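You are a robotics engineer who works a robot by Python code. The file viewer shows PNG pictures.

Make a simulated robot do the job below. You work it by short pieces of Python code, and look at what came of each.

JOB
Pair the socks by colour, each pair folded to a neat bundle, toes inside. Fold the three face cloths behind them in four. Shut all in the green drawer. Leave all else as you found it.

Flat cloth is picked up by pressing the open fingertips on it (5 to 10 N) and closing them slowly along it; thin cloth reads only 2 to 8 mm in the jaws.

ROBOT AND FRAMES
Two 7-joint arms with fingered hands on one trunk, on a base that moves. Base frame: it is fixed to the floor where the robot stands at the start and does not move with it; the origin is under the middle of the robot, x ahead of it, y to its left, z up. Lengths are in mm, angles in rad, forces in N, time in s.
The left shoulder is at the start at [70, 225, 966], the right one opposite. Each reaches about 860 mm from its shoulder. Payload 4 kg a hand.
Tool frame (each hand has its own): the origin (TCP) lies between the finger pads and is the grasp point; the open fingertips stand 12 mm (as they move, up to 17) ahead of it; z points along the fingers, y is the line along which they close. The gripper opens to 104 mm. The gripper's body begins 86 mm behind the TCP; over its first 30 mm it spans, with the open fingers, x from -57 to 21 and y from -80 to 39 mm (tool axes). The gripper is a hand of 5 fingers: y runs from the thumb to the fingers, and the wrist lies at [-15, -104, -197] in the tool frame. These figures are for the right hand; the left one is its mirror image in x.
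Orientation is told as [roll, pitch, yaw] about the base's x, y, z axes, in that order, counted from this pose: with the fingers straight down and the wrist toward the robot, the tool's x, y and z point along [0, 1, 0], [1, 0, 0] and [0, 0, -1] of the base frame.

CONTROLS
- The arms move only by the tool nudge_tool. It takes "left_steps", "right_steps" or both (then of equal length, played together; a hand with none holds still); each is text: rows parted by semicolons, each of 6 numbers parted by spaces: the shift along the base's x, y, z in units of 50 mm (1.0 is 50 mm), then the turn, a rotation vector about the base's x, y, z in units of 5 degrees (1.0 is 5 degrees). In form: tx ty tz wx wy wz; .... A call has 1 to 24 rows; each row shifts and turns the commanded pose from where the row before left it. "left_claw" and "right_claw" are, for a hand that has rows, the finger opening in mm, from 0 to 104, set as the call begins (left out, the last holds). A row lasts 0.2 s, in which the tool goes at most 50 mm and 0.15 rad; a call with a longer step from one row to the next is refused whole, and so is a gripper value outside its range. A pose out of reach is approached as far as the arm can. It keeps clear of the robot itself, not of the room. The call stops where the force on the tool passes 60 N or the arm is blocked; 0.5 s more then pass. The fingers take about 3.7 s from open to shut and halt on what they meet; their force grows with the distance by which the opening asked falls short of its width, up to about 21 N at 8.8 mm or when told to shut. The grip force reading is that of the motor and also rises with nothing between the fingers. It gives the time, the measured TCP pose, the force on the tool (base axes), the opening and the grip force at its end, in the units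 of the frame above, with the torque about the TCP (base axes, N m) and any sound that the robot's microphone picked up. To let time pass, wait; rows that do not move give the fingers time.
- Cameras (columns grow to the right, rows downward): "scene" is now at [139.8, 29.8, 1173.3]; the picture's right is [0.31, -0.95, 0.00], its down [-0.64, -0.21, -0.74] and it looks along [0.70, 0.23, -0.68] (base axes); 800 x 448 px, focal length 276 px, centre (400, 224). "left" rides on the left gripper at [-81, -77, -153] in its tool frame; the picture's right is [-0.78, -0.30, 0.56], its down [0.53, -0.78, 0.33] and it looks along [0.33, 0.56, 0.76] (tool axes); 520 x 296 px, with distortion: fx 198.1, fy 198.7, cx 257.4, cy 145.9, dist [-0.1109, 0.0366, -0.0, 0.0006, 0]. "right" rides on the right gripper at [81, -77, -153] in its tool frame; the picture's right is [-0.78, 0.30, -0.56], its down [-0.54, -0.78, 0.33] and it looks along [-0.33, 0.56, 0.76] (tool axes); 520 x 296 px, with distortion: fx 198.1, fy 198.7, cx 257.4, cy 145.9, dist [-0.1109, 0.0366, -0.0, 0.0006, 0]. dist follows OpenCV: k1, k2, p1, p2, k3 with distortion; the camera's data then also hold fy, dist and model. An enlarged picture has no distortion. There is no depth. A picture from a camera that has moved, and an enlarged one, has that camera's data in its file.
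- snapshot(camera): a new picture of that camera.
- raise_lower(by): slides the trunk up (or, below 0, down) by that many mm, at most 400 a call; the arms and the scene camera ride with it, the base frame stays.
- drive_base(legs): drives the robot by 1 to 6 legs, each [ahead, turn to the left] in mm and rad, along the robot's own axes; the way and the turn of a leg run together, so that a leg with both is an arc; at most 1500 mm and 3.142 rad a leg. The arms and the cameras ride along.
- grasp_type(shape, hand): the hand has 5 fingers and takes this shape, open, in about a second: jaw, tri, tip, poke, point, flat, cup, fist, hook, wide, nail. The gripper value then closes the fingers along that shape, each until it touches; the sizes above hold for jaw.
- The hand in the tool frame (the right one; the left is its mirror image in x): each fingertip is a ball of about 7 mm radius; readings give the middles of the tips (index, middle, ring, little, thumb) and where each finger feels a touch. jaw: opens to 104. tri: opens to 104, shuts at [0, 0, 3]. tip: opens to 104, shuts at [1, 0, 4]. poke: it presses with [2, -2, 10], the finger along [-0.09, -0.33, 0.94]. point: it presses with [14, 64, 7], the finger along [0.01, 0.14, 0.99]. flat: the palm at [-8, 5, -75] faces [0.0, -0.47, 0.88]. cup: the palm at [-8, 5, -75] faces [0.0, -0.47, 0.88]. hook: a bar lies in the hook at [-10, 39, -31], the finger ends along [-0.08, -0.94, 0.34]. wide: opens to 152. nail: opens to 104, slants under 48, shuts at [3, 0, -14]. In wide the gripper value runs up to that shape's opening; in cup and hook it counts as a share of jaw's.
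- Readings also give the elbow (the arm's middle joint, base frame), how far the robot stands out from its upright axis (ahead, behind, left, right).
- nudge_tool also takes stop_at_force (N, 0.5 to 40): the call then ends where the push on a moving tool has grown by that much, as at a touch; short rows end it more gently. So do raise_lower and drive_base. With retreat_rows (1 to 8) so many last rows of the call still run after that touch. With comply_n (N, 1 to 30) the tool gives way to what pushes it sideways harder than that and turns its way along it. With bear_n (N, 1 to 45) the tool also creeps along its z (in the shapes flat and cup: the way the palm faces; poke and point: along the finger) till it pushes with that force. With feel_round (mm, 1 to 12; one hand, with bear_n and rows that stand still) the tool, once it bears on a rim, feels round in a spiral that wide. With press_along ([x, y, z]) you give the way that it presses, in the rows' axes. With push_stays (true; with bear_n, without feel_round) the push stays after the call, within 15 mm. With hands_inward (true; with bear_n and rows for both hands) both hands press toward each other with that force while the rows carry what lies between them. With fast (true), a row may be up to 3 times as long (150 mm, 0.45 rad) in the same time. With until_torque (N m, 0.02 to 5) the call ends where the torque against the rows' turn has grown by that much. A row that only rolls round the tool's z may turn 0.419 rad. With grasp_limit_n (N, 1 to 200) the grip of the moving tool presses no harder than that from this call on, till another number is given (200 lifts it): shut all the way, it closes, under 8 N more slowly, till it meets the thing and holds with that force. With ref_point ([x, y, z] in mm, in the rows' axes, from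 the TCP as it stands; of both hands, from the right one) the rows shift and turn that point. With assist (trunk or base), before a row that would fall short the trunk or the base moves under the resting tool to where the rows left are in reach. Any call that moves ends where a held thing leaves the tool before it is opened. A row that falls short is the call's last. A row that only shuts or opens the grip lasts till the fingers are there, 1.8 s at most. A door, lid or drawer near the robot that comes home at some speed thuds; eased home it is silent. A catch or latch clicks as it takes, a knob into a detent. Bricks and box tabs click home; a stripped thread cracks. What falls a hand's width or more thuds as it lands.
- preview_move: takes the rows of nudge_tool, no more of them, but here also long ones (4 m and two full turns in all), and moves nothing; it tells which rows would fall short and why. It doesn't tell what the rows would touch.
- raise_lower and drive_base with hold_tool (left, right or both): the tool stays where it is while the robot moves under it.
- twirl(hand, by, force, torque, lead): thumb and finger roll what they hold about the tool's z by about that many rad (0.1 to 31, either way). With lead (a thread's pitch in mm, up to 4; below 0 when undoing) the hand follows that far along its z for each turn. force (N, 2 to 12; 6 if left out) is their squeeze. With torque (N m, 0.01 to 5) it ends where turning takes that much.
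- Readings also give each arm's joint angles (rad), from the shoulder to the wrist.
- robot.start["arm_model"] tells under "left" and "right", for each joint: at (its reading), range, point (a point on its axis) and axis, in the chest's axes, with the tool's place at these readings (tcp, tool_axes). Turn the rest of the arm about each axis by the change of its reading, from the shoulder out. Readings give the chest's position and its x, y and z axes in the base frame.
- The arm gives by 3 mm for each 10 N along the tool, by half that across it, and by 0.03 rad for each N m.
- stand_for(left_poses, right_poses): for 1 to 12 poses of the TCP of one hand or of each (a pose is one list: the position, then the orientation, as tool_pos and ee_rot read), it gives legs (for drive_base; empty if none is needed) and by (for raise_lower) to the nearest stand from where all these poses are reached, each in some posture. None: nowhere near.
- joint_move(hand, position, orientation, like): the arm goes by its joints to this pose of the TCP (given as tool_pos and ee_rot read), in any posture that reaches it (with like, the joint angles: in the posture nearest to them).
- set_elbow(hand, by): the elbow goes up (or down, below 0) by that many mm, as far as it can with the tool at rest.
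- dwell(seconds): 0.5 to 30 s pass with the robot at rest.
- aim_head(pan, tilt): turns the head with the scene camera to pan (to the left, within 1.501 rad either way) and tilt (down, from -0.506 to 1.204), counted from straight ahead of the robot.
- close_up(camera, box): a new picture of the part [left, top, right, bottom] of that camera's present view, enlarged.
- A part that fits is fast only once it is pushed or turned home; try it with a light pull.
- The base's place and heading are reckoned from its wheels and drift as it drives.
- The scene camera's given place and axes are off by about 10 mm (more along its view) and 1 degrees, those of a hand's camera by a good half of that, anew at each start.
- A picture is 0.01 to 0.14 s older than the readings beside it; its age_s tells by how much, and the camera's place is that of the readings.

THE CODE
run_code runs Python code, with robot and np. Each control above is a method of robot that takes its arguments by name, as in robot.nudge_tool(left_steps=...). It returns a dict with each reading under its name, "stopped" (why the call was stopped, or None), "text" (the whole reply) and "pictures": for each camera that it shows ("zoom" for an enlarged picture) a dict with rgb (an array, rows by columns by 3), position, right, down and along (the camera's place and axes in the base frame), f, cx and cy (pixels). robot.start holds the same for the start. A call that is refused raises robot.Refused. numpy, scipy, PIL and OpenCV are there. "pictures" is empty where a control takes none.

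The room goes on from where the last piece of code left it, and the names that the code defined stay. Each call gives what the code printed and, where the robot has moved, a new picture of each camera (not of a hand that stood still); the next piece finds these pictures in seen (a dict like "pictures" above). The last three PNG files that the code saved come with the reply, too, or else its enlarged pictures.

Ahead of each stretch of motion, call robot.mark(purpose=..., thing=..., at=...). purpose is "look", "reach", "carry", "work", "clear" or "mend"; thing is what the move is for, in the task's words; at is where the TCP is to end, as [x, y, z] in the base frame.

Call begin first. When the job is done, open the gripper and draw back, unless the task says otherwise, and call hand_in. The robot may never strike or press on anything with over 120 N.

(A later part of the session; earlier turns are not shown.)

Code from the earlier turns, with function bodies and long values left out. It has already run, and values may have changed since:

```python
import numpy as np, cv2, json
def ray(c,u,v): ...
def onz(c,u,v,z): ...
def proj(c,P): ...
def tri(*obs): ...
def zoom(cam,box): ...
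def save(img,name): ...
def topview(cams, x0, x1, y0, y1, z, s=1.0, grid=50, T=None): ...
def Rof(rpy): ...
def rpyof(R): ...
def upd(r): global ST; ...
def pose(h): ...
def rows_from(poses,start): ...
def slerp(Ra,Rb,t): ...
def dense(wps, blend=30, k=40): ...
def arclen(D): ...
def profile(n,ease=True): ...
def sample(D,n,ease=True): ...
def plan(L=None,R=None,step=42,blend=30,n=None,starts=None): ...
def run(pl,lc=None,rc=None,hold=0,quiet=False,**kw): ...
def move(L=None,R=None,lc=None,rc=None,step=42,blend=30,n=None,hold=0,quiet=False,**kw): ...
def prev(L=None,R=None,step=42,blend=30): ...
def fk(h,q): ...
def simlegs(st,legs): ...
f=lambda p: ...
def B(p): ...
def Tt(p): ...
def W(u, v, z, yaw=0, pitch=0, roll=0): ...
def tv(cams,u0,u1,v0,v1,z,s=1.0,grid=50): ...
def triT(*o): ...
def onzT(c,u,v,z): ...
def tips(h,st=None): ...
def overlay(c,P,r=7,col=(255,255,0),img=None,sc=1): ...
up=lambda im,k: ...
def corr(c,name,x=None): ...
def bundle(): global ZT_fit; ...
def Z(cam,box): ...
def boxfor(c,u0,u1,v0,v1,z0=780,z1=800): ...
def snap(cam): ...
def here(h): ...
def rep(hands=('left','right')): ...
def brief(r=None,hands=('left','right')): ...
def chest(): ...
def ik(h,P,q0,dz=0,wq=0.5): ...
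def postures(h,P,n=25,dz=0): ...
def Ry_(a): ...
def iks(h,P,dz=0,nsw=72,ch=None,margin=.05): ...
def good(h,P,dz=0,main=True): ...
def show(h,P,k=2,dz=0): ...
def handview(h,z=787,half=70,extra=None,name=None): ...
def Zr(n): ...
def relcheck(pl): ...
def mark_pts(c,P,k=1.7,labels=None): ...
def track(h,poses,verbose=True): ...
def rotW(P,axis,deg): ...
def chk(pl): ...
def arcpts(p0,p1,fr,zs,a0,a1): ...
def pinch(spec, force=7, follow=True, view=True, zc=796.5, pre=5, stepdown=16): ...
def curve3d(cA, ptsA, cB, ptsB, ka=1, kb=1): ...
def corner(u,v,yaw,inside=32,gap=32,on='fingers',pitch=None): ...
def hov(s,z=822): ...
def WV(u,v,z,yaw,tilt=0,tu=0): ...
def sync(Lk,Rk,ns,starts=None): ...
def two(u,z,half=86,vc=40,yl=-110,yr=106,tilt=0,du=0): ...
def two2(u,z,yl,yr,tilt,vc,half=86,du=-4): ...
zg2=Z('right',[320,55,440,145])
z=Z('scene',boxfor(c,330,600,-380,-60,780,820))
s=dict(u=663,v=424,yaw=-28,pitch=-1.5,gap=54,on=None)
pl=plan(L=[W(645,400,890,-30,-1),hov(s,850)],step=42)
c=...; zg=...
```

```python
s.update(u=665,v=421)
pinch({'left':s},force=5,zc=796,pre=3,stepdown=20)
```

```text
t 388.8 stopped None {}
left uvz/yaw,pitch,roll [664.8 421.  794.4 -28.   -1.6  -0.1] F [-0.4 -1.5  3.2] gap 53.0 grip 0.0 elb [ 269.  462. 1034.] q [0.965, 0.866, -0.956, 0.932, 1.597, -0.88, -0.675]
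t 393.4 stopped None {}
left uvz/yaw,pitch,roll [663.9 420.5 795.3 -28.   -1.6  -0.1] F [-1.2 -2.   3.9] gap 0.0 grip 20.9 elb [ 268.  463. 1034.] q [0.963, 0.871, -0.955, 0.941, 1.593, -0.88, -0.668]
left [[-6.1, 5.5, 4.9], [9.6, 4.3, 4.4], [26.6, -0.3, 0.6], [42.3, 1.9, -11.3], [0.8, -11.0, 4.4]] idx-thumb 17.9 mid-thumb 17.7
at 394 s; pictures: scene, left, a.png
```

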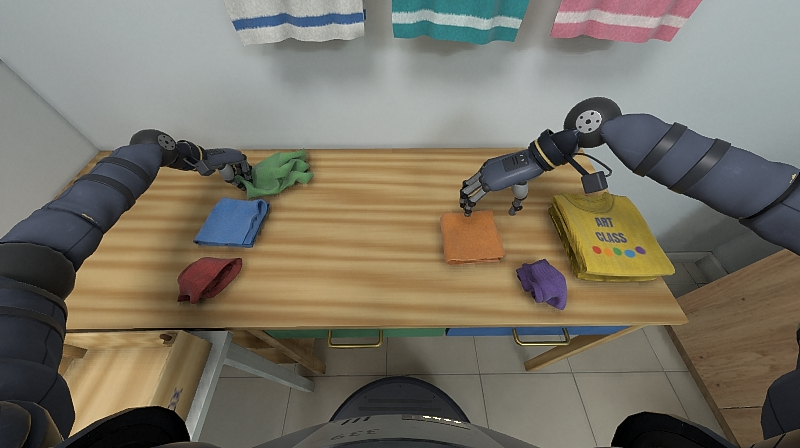

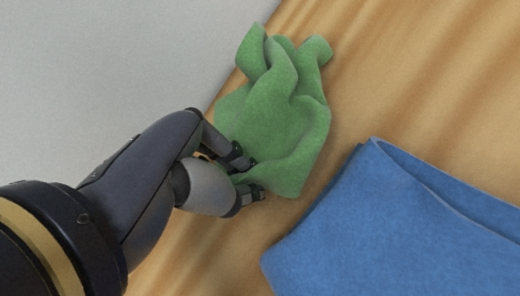

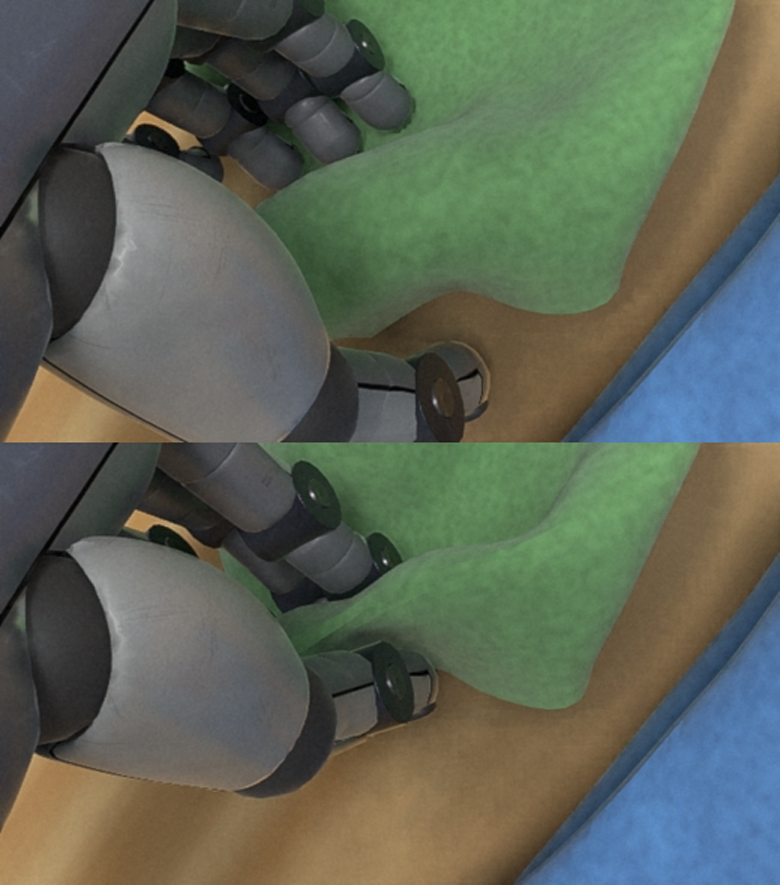

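```python
robot.mark(purpose='carry',thing='green face cloth',at=list(B([540,110,1115])))
pl=plan(L=[W(668,402,890,-30,0),W(640,290,1050,-45,0),W(540,110,1115,-65,0)],step=38,blend=60)
if chk(pl):
    run(pl,hold=4)
    c=snap('scene');zs=Z('scene',boxfor(c,440,660,-30,250,800,1130));save(up(zs['rgb'],1.5),'a.png');r=snap('right');save(up(r['rgb'],2),'b.png')
    zl=Z('left',[170,130,420,296]);save(up(zl['rgb'],2),'c.png')
```

```text
left 15 max step 36.6 0.059
reach ok
t 398.5 stopped None {}
left uvz/yaw,pitch,roll [ 540.8  110.5 1113.7  -64.5    0.2    0.1] F [-0.2  0.6 -0.4] gap 0.0 grip 20.6 elb [ 344.  414. 1146.] q [1.499, 0.675, -0.963, 1.648, 1.649, -1.501, -0.138]
at 401 s; pictures: scene, left, a.png, b.png, c.png
```

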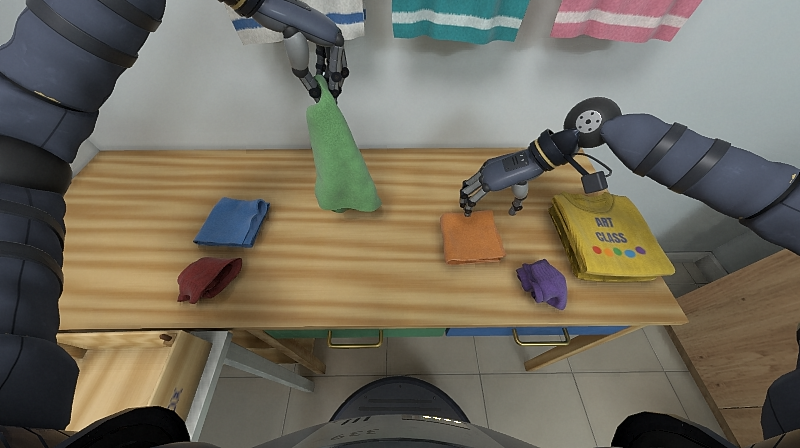

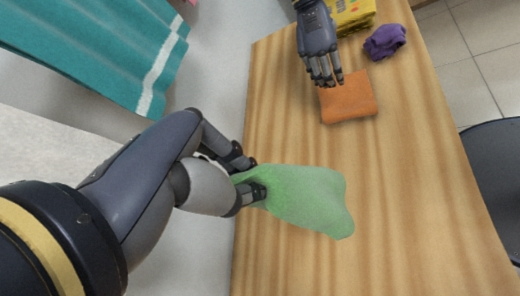

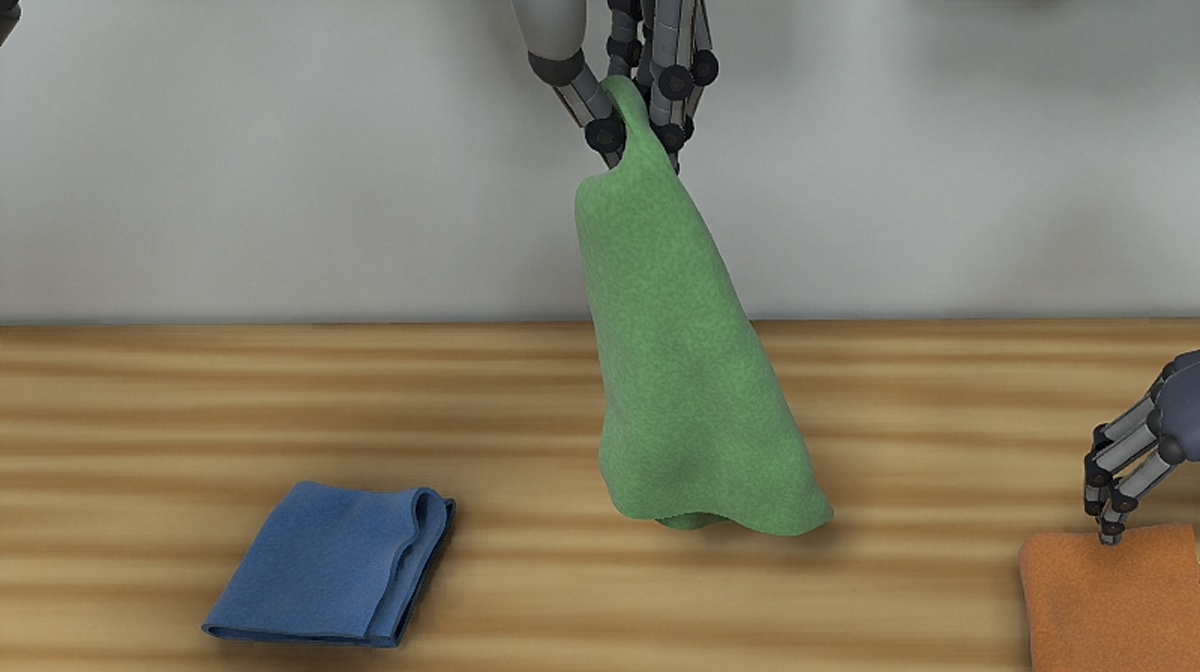

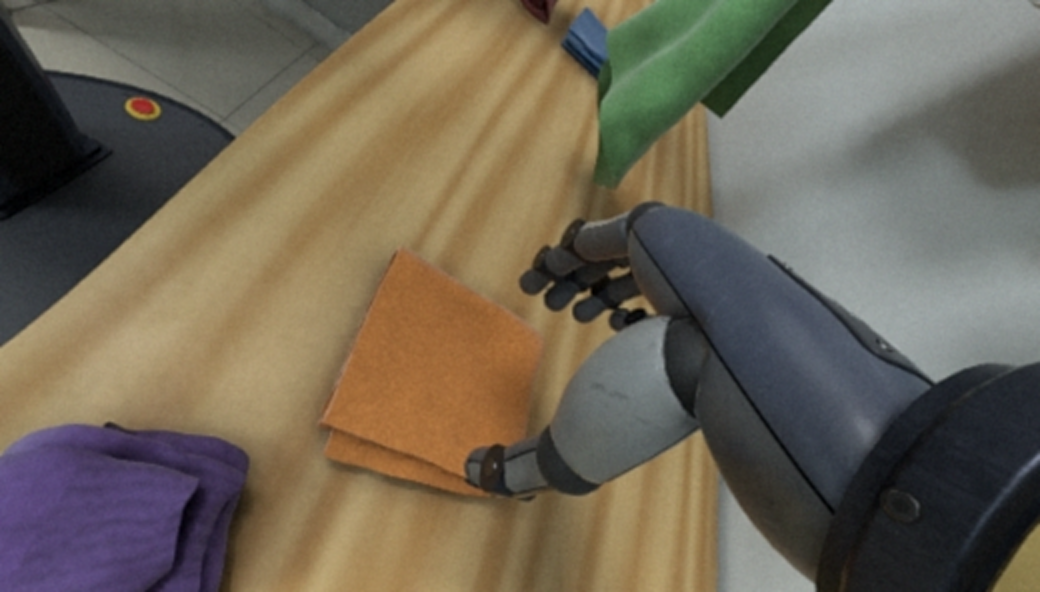

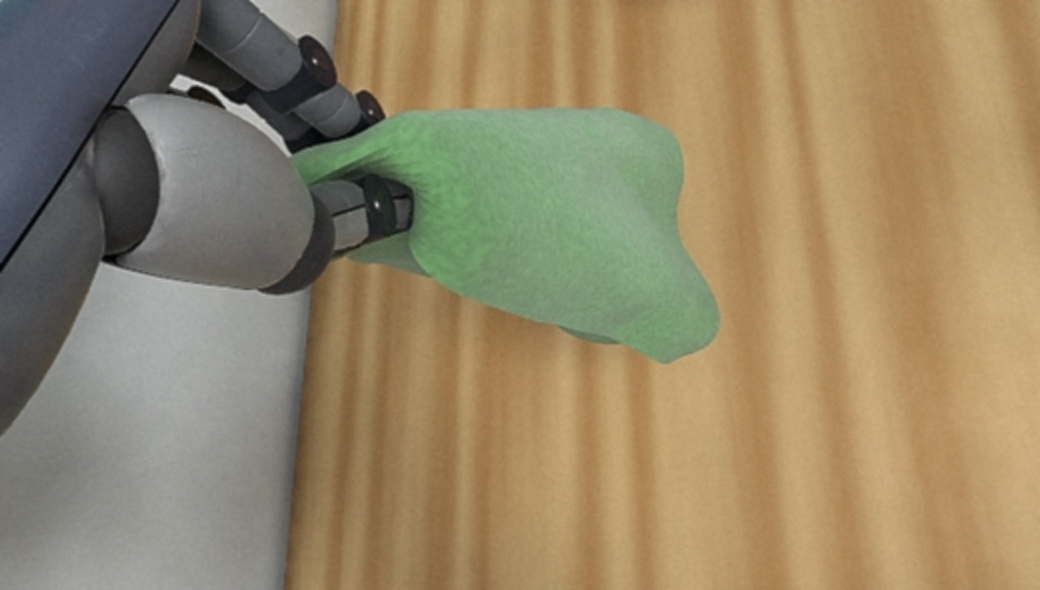

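```python
print(here('left'),here('right'))
zr=Z('right',[270,0,440,110]);save(up(zr['rgb'],2.2),'a.png')
zs=Z('scene',[295,130,395,222]);save(up(zs['rgb'],1.5),'b.png')
zl=Z('left',[215,140,375,255]);save(up(zl['rgb'],2),'c.png')
```

```text
[ 540.8  110.5 1113.7  -64.5    0.2    0.1] [ 485.3 -190.4  899.2   88.2    0.     0. ]
at 404 s; pictures: a.png, b.png, c.png
```

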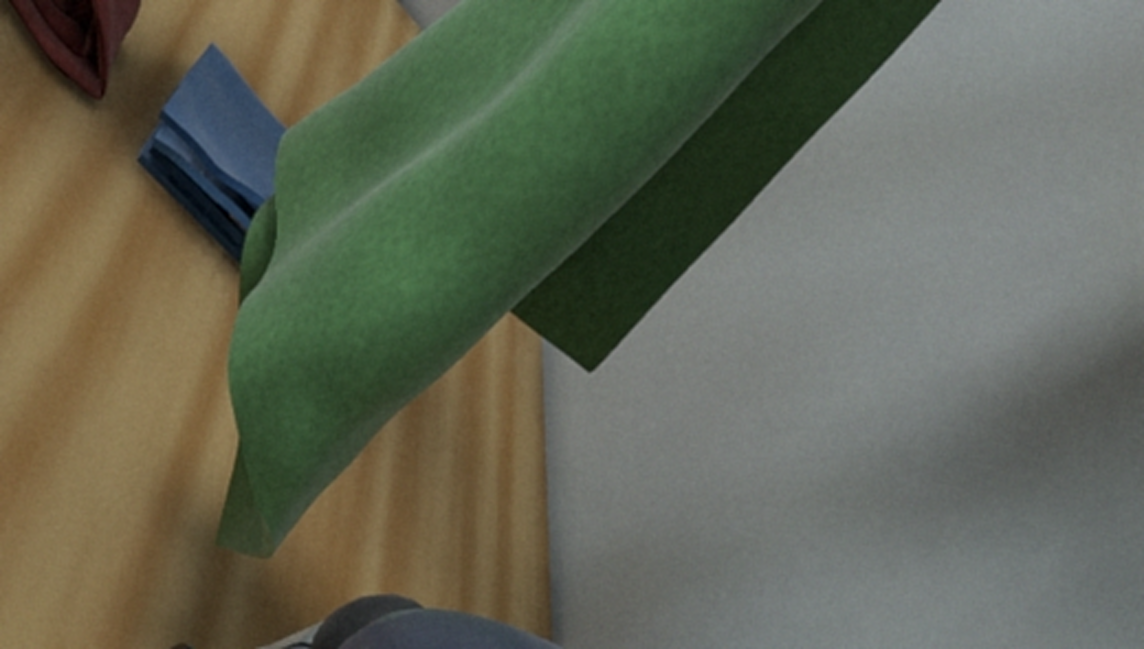

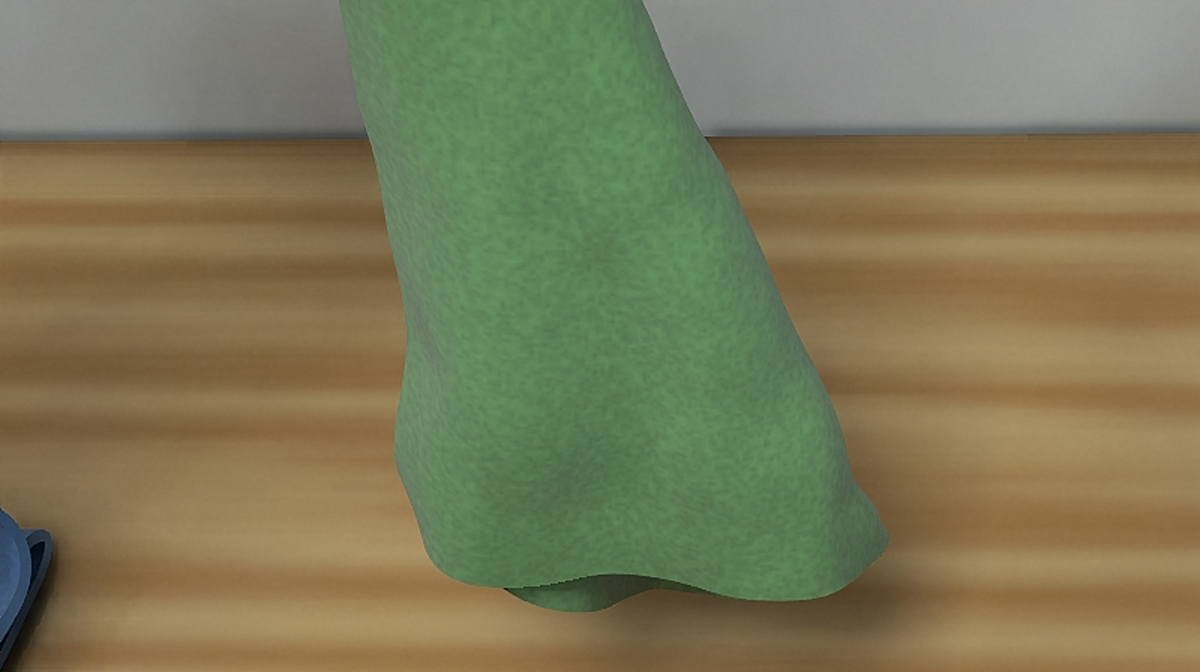

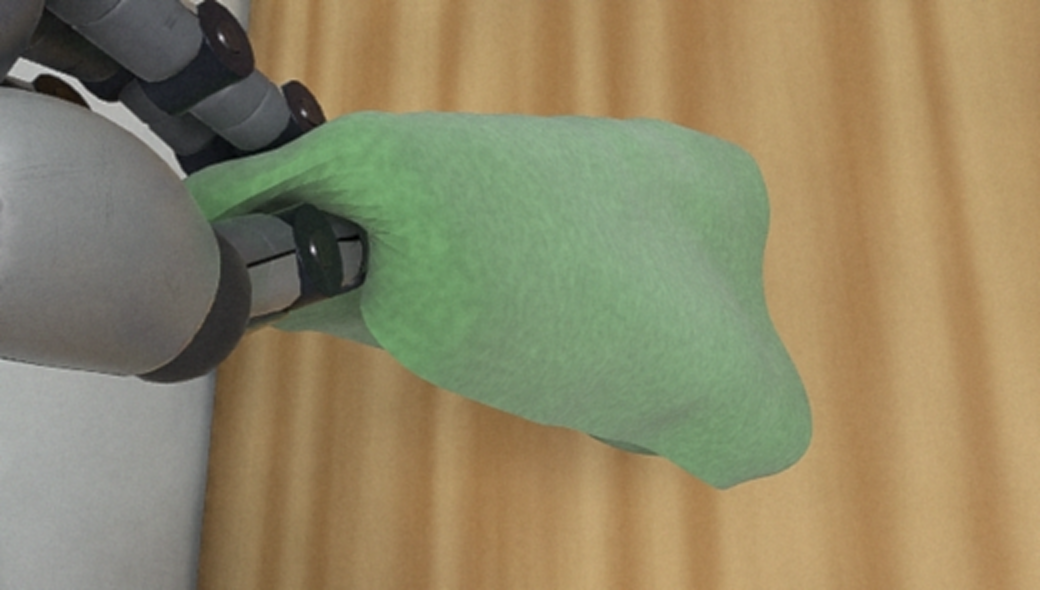

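```python
P=curve3d(zs,[(888,540),(860,575),(790,600),(700,590),(620,574),(520,588),(450,578),(410,500),(396,450)],zr,[(270,556),(245,470),(230,380),(243,305),(275,250),(275,190),(283,135)],1.5,2.2)
print('left corner?',triT((zl,725/2,488/2),(zs,396/1.5,450/1.5)))
print('behind lobe',triT((zs,580/1.5,611/1.5),(zr,243/2.2,255/2.2)))
for n,p in dict(rc=(218,545),flap=(591,372)).items():
    o,d=ray(zr,p[0]/2.2,p[1]/2.2);print(n,[Tt(o+d*t).round(0).tolist() for t in (300,350,400,450,500)])
```

```text
[533.6  32.4 864.4] [0.0, 0.0] at 0.5
[507.5  39.4 879.2] [0.0, 0.0] at 1.55
[502.2  60.4 875.5] [1.0, 1.0] at 2.0
[524.7  92.  850.8] [0.0, 0.0] at 1.58
[560.5 126.3 814.9] [0.0, 0.0] at 0.88
[494.1 137.  890.3] [0.0, 0.0] at 4.58
[598.1 200.4 766.5] [0.1, 0.1] at 0.72
[653.8 231.3 733. ] [9.0, 9.0] at 0.0
[662.1 235.2 738.5] [19.1, 19.1] at 0.0
left corner? (array([506.3, 163.6, 936.1]), [0.2, 0.2])
behind lobe (array([492.5, 121. , 880.6]), [0.6, 0.6])
rc [[506.0, -30.0, 888.0], [524.0, 9.0, 862.0], [541.0, 48.0, 835.0], [558.0, 86.0, 809.0], [575.0, 125.0, 782.0]]
flap [[540.0, -7.0, 972.0], [563.0, 36.0, 959.0], [586.0, 79.0, 947.0], [608.0, 122.0, 934.0], [631.0, 164.0, 922.0]]
at 404 s; pictures: none, as the robot has not moved
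```

```python
robot.mark(purpose='carry',thing='green face cloth',at=list(B([355,75,825])))
pl=plan(L=[W(615,85,1075,-68,0),W(550,82,1030,-70,0),W(450,78,930,-74,0),W(355,75,825,-78,0)],step=26,blend=35)
if chk(pl):
    run(pl,hold=2)
    c=snap('scene');z=Z('scene',boxfor(c,320,680,-120,260,780,850));save(up(z['rgb'],1.4),'a.png');r=snap('right');save(up(r['rgb'],2),'b.png')
```

```text
left 18 max step 25.6 0.024
reach ok
t 407.8 stopped None {}
left uvz/yaw,pitch,roll [355.   75.  825.  -78.1  -0.1  -0.1] F [-0.1  0.1  0.5] gap 0.0 grip 21.0 elb [ 240.  472. 1011.] q [0.824, 0.913, -1.229, 2.265, 1.131, -0.993, -0.112]
at 408 s; pictures: scene, left, a.png, b.png
```

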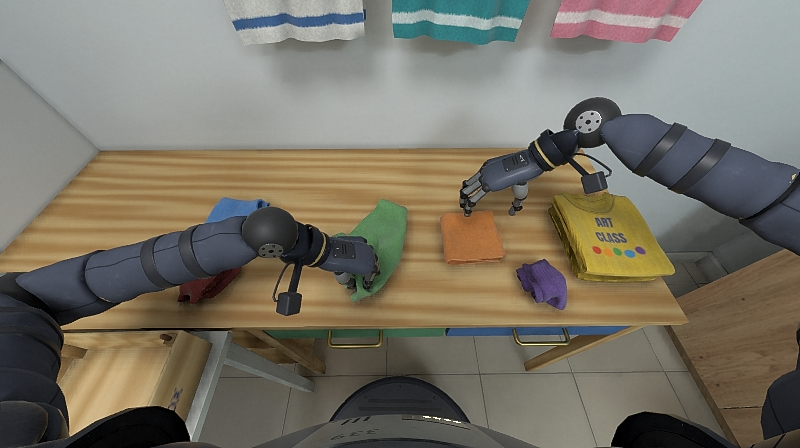

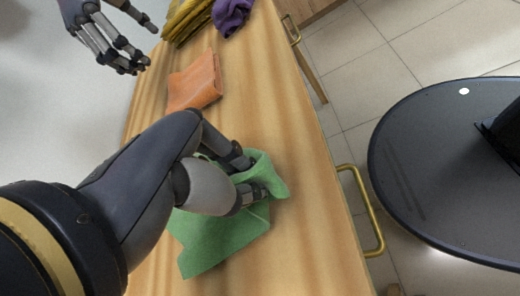

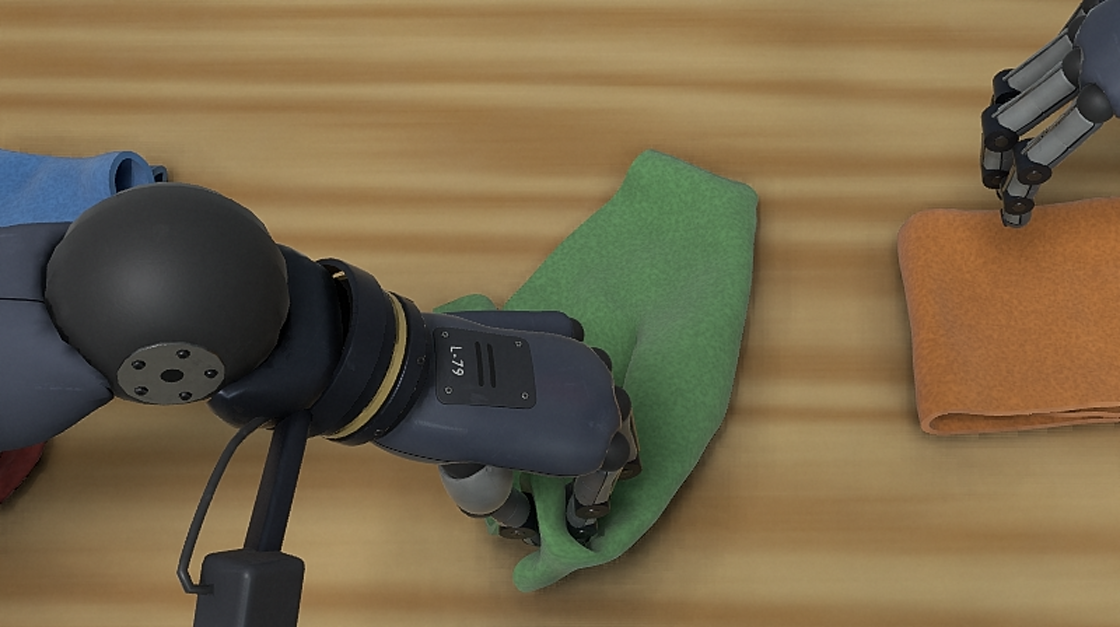

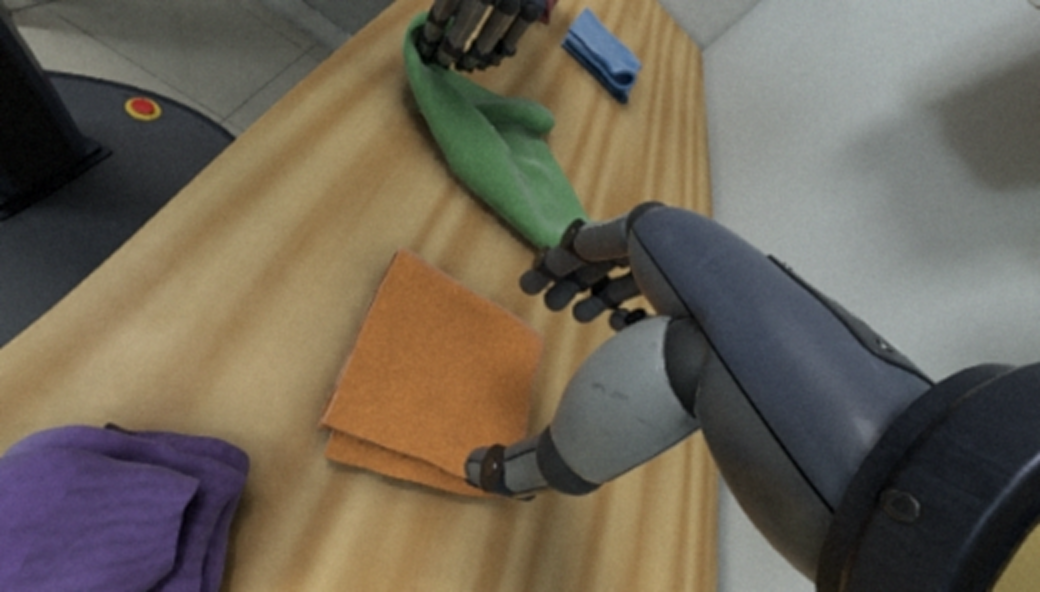

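```python
robot.mark(purpose='clear',thing='green face cloth',at=list(B([450,250,890])))
r=upd(robot.nudge_tool(left_steps=Zr(4),left_claw=30))
pl=plan(L=[W(360,78,885,-78,0),W(410,180,910,-80,0),W(450,255,895,-82,0)],step=40,blend=35)
if chk(pl):
    run(pl,lc=42)
    c=snap('scene');z=Z('scene',boxfor(c,310,640,-80,220,780,830));save(up(z['rgb'],1.5),'a.png');save(tv([z],300,660,-80,220,787,s=2.4,grid=20),'b.png')
    zl=Z('left',[215,20,415,170]);save(up(zl['rgb'],2.2),'c.png')
```

```text
left 8 max step 37.6 0.015
reach ok
t 411.5 stopped None {}
left uvz/yaw,pitch,roll [449.8 255.1 894.8 -82.1  -0.3   0.1] F [ 0.1 -1.1  2.4] gap 40.9 grip 0.1 elb [ 187.  526. 1083.] q [0.916, 1.216, -0.976, 1.897, 1.855, -1.175, -0.902]
at 411 s; pictures: scene, left, a.png, b.png, c.png
```

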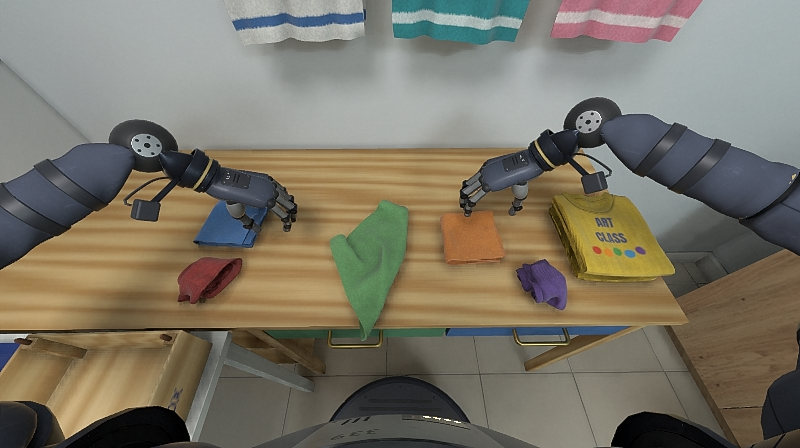

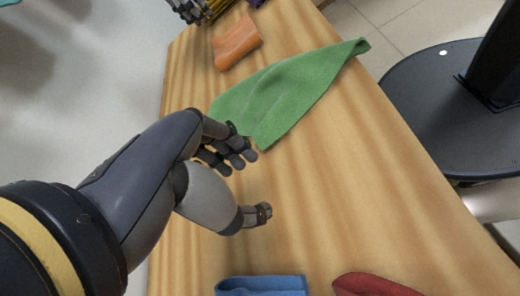

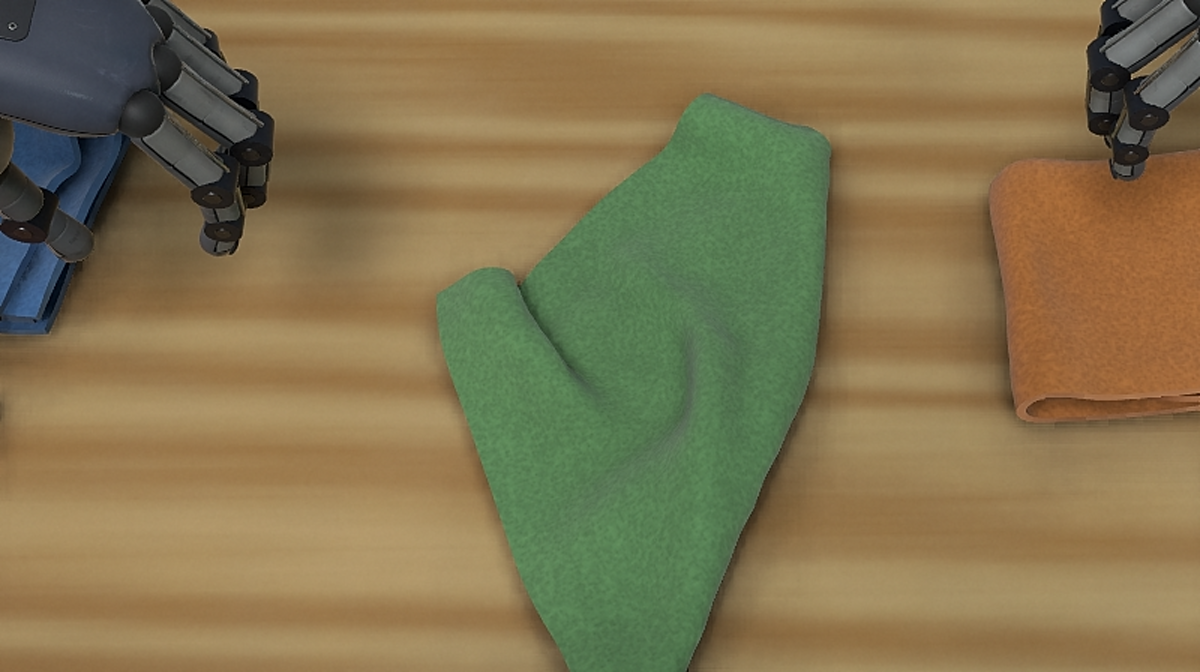

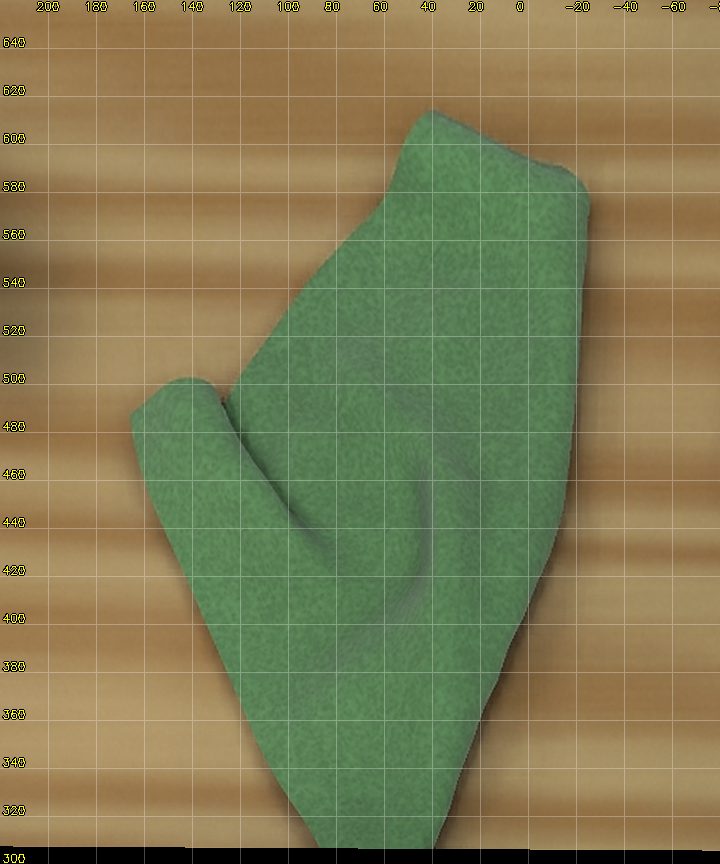

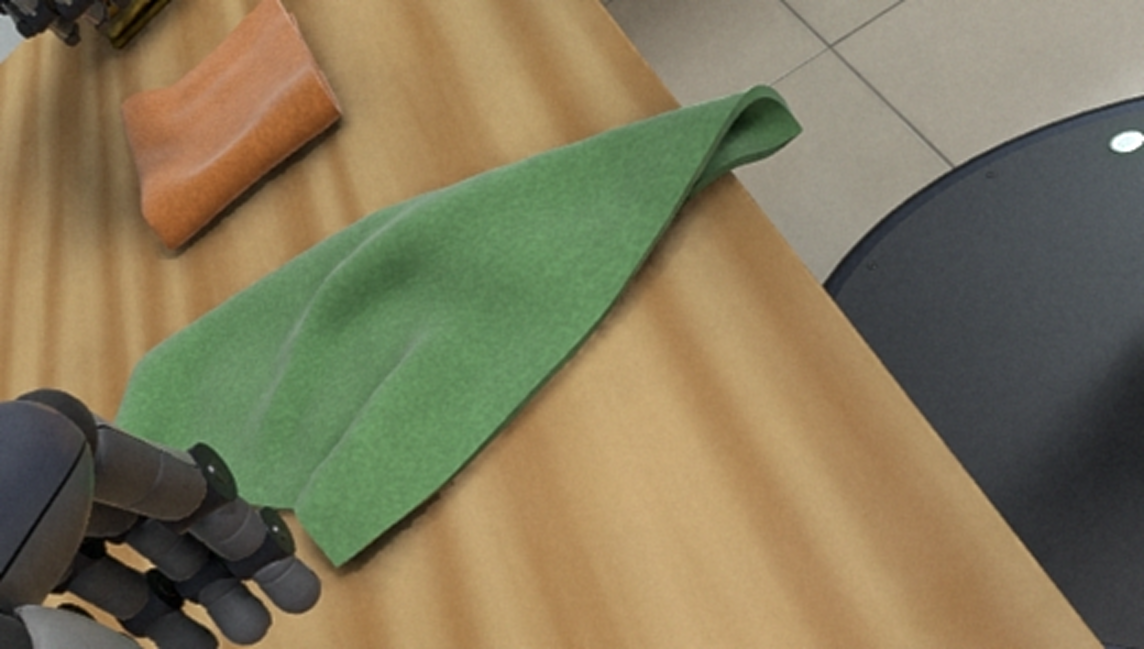

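```python
sL=dict(u=467,v=141,yaw=-86,pitch=-2.5,gap=44,on='fingers')
sR=dict(u=589,v=17,yaw=113,pitch=-3,gap=43,on='fingers')
robot.mark(purpose='reach',thing='green face cloth',at=list(B([589,17,794])))
pl=plan(L=[W(462,170,860,-85,-2),hov(sL,832)],R=[W(570,-20,870,108,-2),hov(sR,830)],step=40)
if chk(pl):
    run(pl,lc=44,rc=43)
    a,zl=handview('left',z=785,half=60);b,zr=handview('right',z=785,half=60);save(np.vstack([a,b]),'a.png')
```

```text
left 8 max step 19.7 0.012
right 8 max step 36.8 0.066
reach ok
t 413.6 stopped None {}
left uvz/yaw,pitch,roll [467.2 141.2 831.3 -85.8  -2.1  -0.2] F [-1.6 -1.6 -0.7] gap 43.5 grip 0.1 elb [ 253.  471. 1028.] q [0.909, 0.909, -1.112, 1.827, 1.635, -1.065, -0.778]
right uvz/yaw,pitch,roll [588.8  17.3 829.6 112.8  -2.9   0.2] F [-0.8 -1.1  1. ] gap 43.3 grip 0.0 elb [ 384. -242. 1063.] q [1.279, 0.096, -1.386, 0.726, 1.962, -1.351, -1.482]
at 414 s; pictures: scene, right, left, a.png
```

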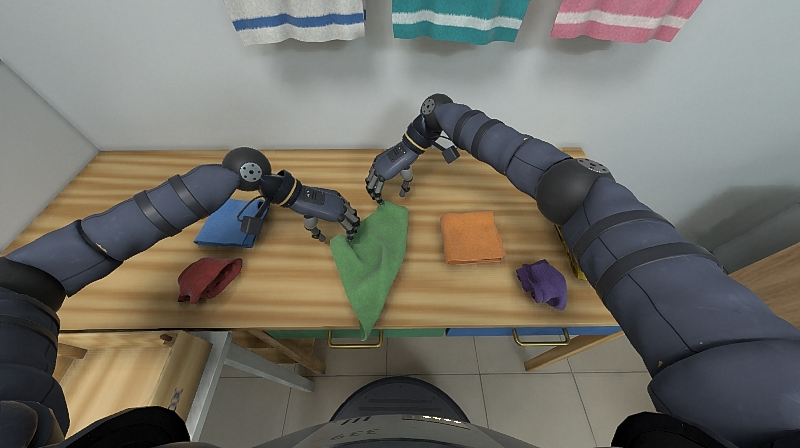

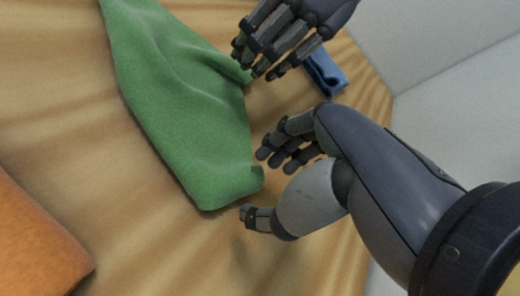

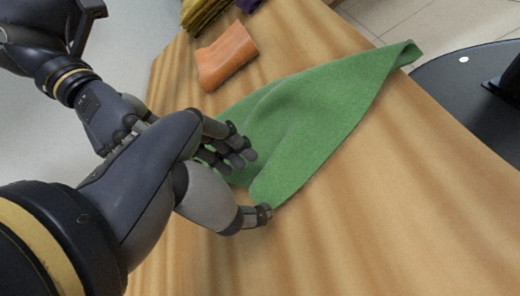

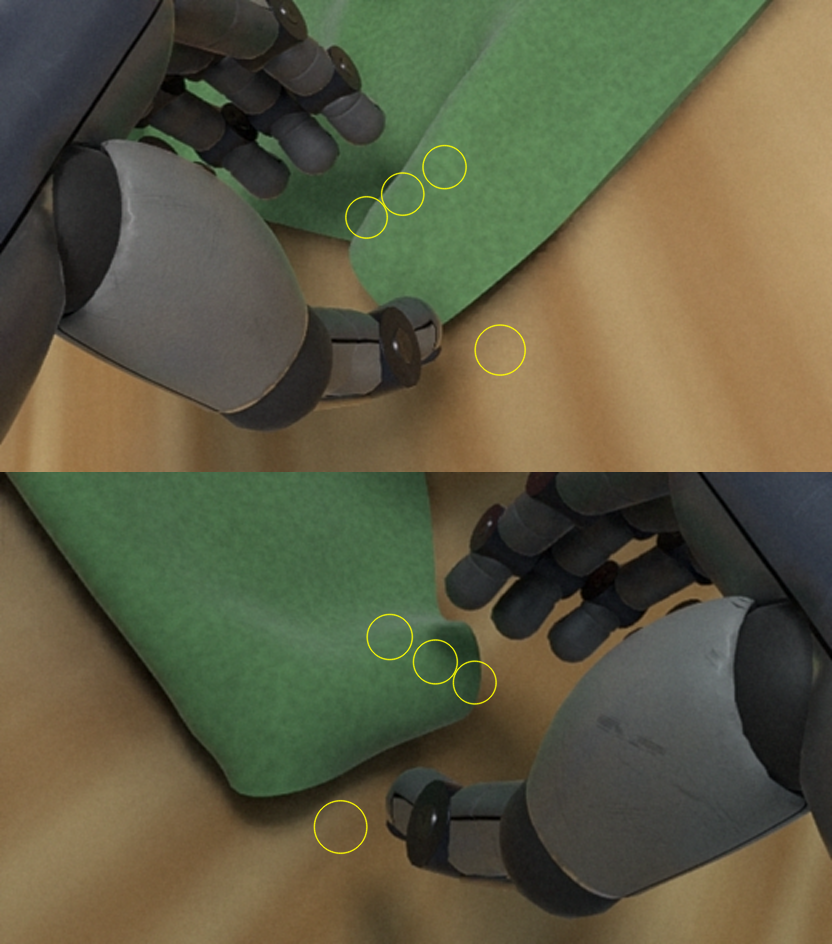

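```python
zr=Z('right',[185,150,285,225]);zs=Z('scene',[368,190,420,222]);save(np.vstack([up(zr['rgb'],2),up(zs['rgb'],1.3)]),'a.png')
zq=Z('left',[370,25,440,80]);zq2=Z('scene',[340,305,395,345]);save(np.vstack([up(zq['rgb'],2),up(zq2['rgb'],1.3)]),'b.png')
zp=Z('right',[205,40,275,100]);save(up(zp['rgb'],2),'c.png')
```

```text
at 414 s; pictures: a.png, b.png, c.png
```

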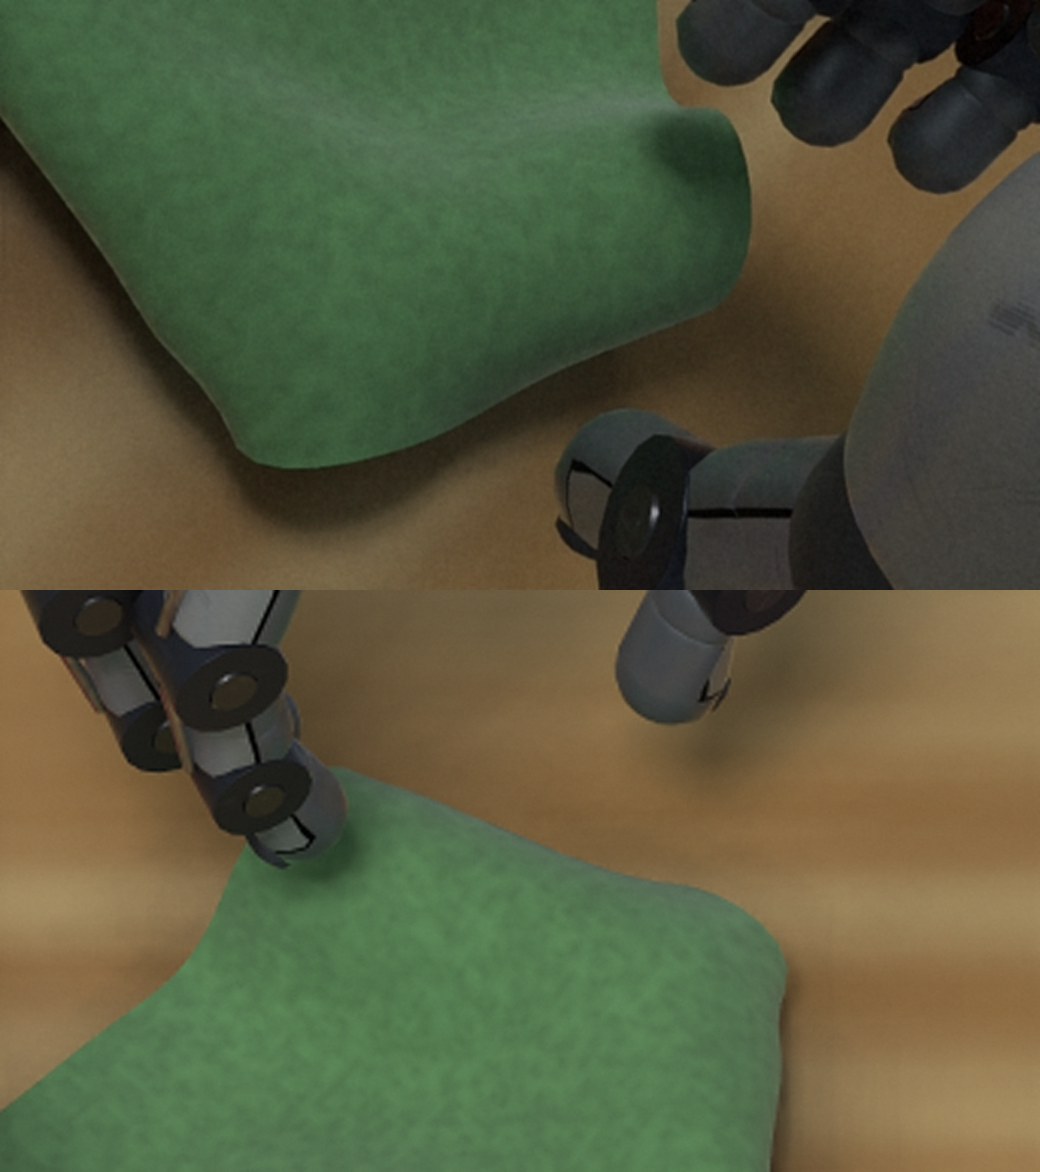

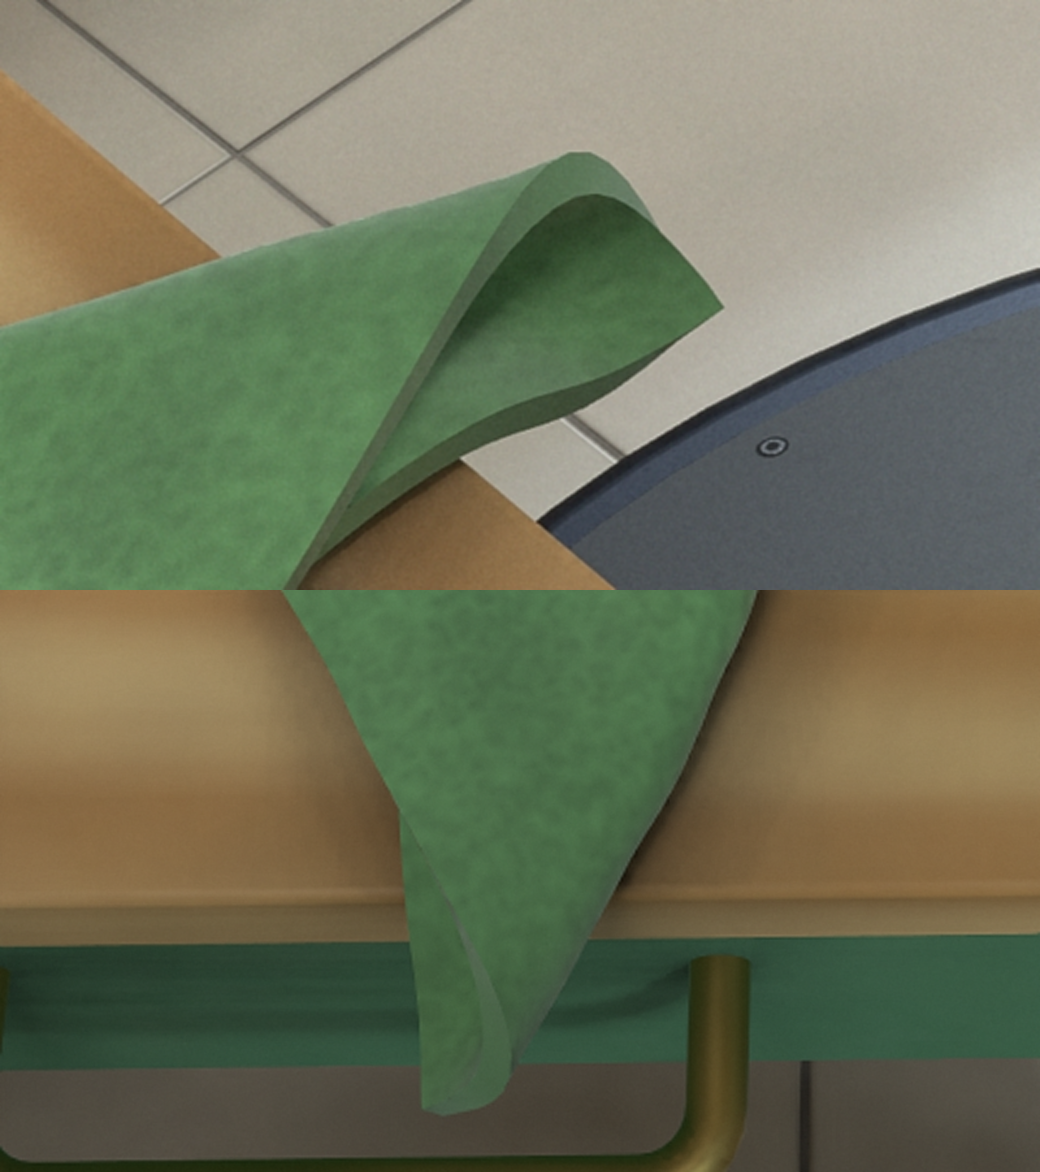

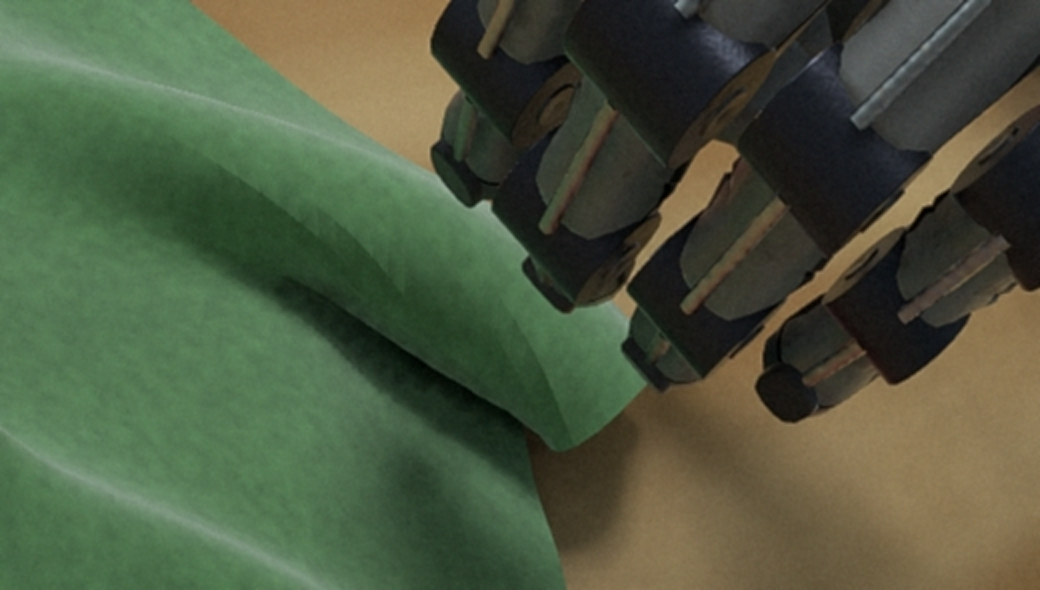

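```python
print('Q',triT((zq,722/2,307/2),(zq2,424/1.3,(1108-590)/1.3)))
P=curve3d(zq2,[(290,5),(345,105),(402,220),(455,320),(490,400),(510,470)],zq,[(200,760),(290,580),(380,420),(460,290),(530,185),(580,152),(620,175)],1.3,2)
for p in [(755,595),(700,740),(625,880),(570,980),(515,1065)]: print(p,onzT(zq2,p[0]/1.3,(p[1]-590)/1.3,793))
print('arch tip',triT((zp,565/2,450/2),(z,512/1.5,272/1.5)))
zl2=Z('left',[225,150,305,225]);save(up(zl2['rgb'],2),'a.png')
for p in [(437,297),(445,350),(470,420),(500,500)]: print(p,onzT(z,p[0]/1.5,p[1]/1.5,785))
for p in [(487,267),(520,290),(545,335),(580,380)]: print(p,onzT(z,p[0]/1.5,p[1]/1.5,803))
```

```text
Q (array([261.6,  73.8, 775.5]), [2.4, 2.4])
[321.6  96.  800.1] [0.0, 0.0] at 0.67
[305.8  86.2 805.8] [0.0, 0.0] at 1.85
[289.1  76.6 810.2] [0.0, 0.0] at 3.45
[277.4  69.3 805.8] [0.0, 0.0] at 4.83
[270.1  65.3 794.9] [0.0, 0.0] at 5.97
[264.6  61.4 788. ] [2.2, 2.2] at 6.0
(755, 595) [323.7  31.8 793. ]
(700, 740) [303.5  38.8 793. ]
(625, 880) [284.7  48.2 793. ]
(570, 980) [271.8  54.9 793. ]
(515, 1065) [261.1  61.6 793. ]
arch tip (array([491.8, 127.5, 795.8]), [2.3, 2.3])
(437, 297) [486.9 166.2 785. ]
(445, 350) [457.4 158.2 785. ]
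(470, 420) [420.7 141.8 785. ]
(500, 500) [381.7 123.7 785. ]
(487, 267) [492.1 139.6 803. ]
(520, 290) [479.1 122.6 803. ]
(545, 335) [454.6 108.6 803. ]
(580, 380) [431.1  90.7 803. ]
at 414 s; pictures: a.png
```

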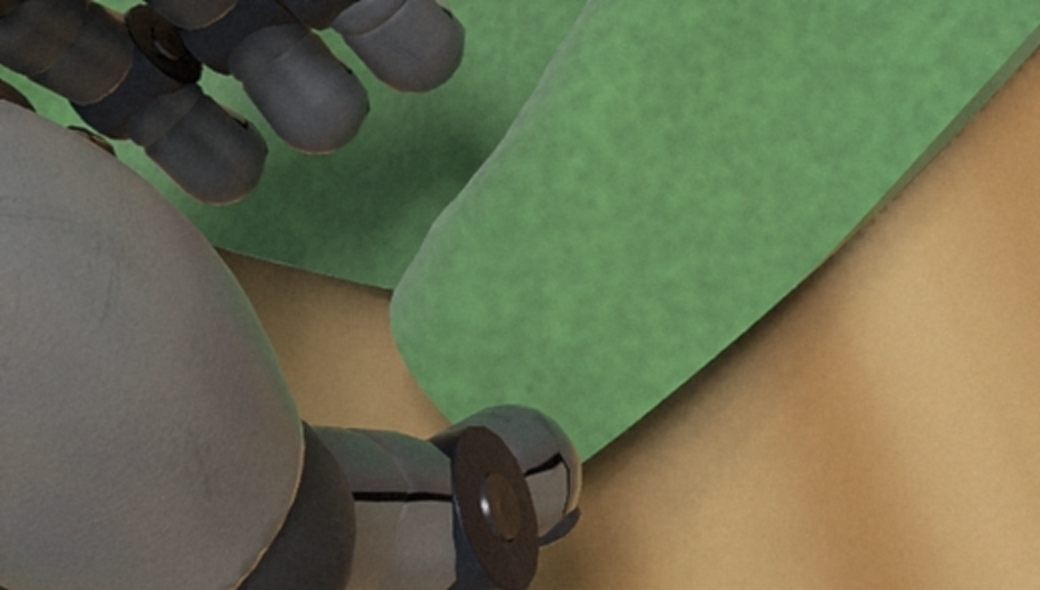

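```python
sL=corner(487,166,-133,48,43,'fingers',-4);print(sL)
sR=dict(u=280,v=64,yaw=88,pitch=-1,gap=54,on=None)
robot.mark(purpose='reach',thing='green face cloth',at=list(B([280,64,795])))
pl=plan(L=[hov(sL,830)],R=[W(540,-10,865,108,0),W(360,10,870,92,0),hov(sR,838)],step=42,blend=45)
if chk(pl):
    run(pl,lc=43,rc=54)
    a,zl=handview('left',z=785,half=60);b,zr=handview('right',z=791,half=60);save(np.vstack([a,b]),'a.png')
```

```text
{'u': 474.0420311588125, 'v': 152.10427966923575, 'yaw': -133, 'pitch': -4, 'gap': 43, 'on': 'fingers'}
left 10 max step 1.5 0.094
right 10 max step 39.1 0.061
reach ok
t 415.9 stopped None {}
left uvz/yaw,pitch,roll [ 473.9  151.9  830.8 -133.    -4.5    0.2] F [-1.  -2.4 -1.6] gap 42.8 grip 0.0 elb [ 314.  410. 1025.] q [1.042, 0.667, -1.15, 1.424, 1.88, -1.621, -1.62]
right uvz/yaw,pitch,roll [279.7  64.1 838.7  87.8  -0.7  -0.3] F [-0.8 -1.9  0.7] gap 53.6 grip 0.0 elb [ 350. -348. 1034.] q [1.176, 0.426, -1.663, 2.253, 0.911, -0.977, 0.354]
at 416 s; pictures: scene, right, left, a.png
```

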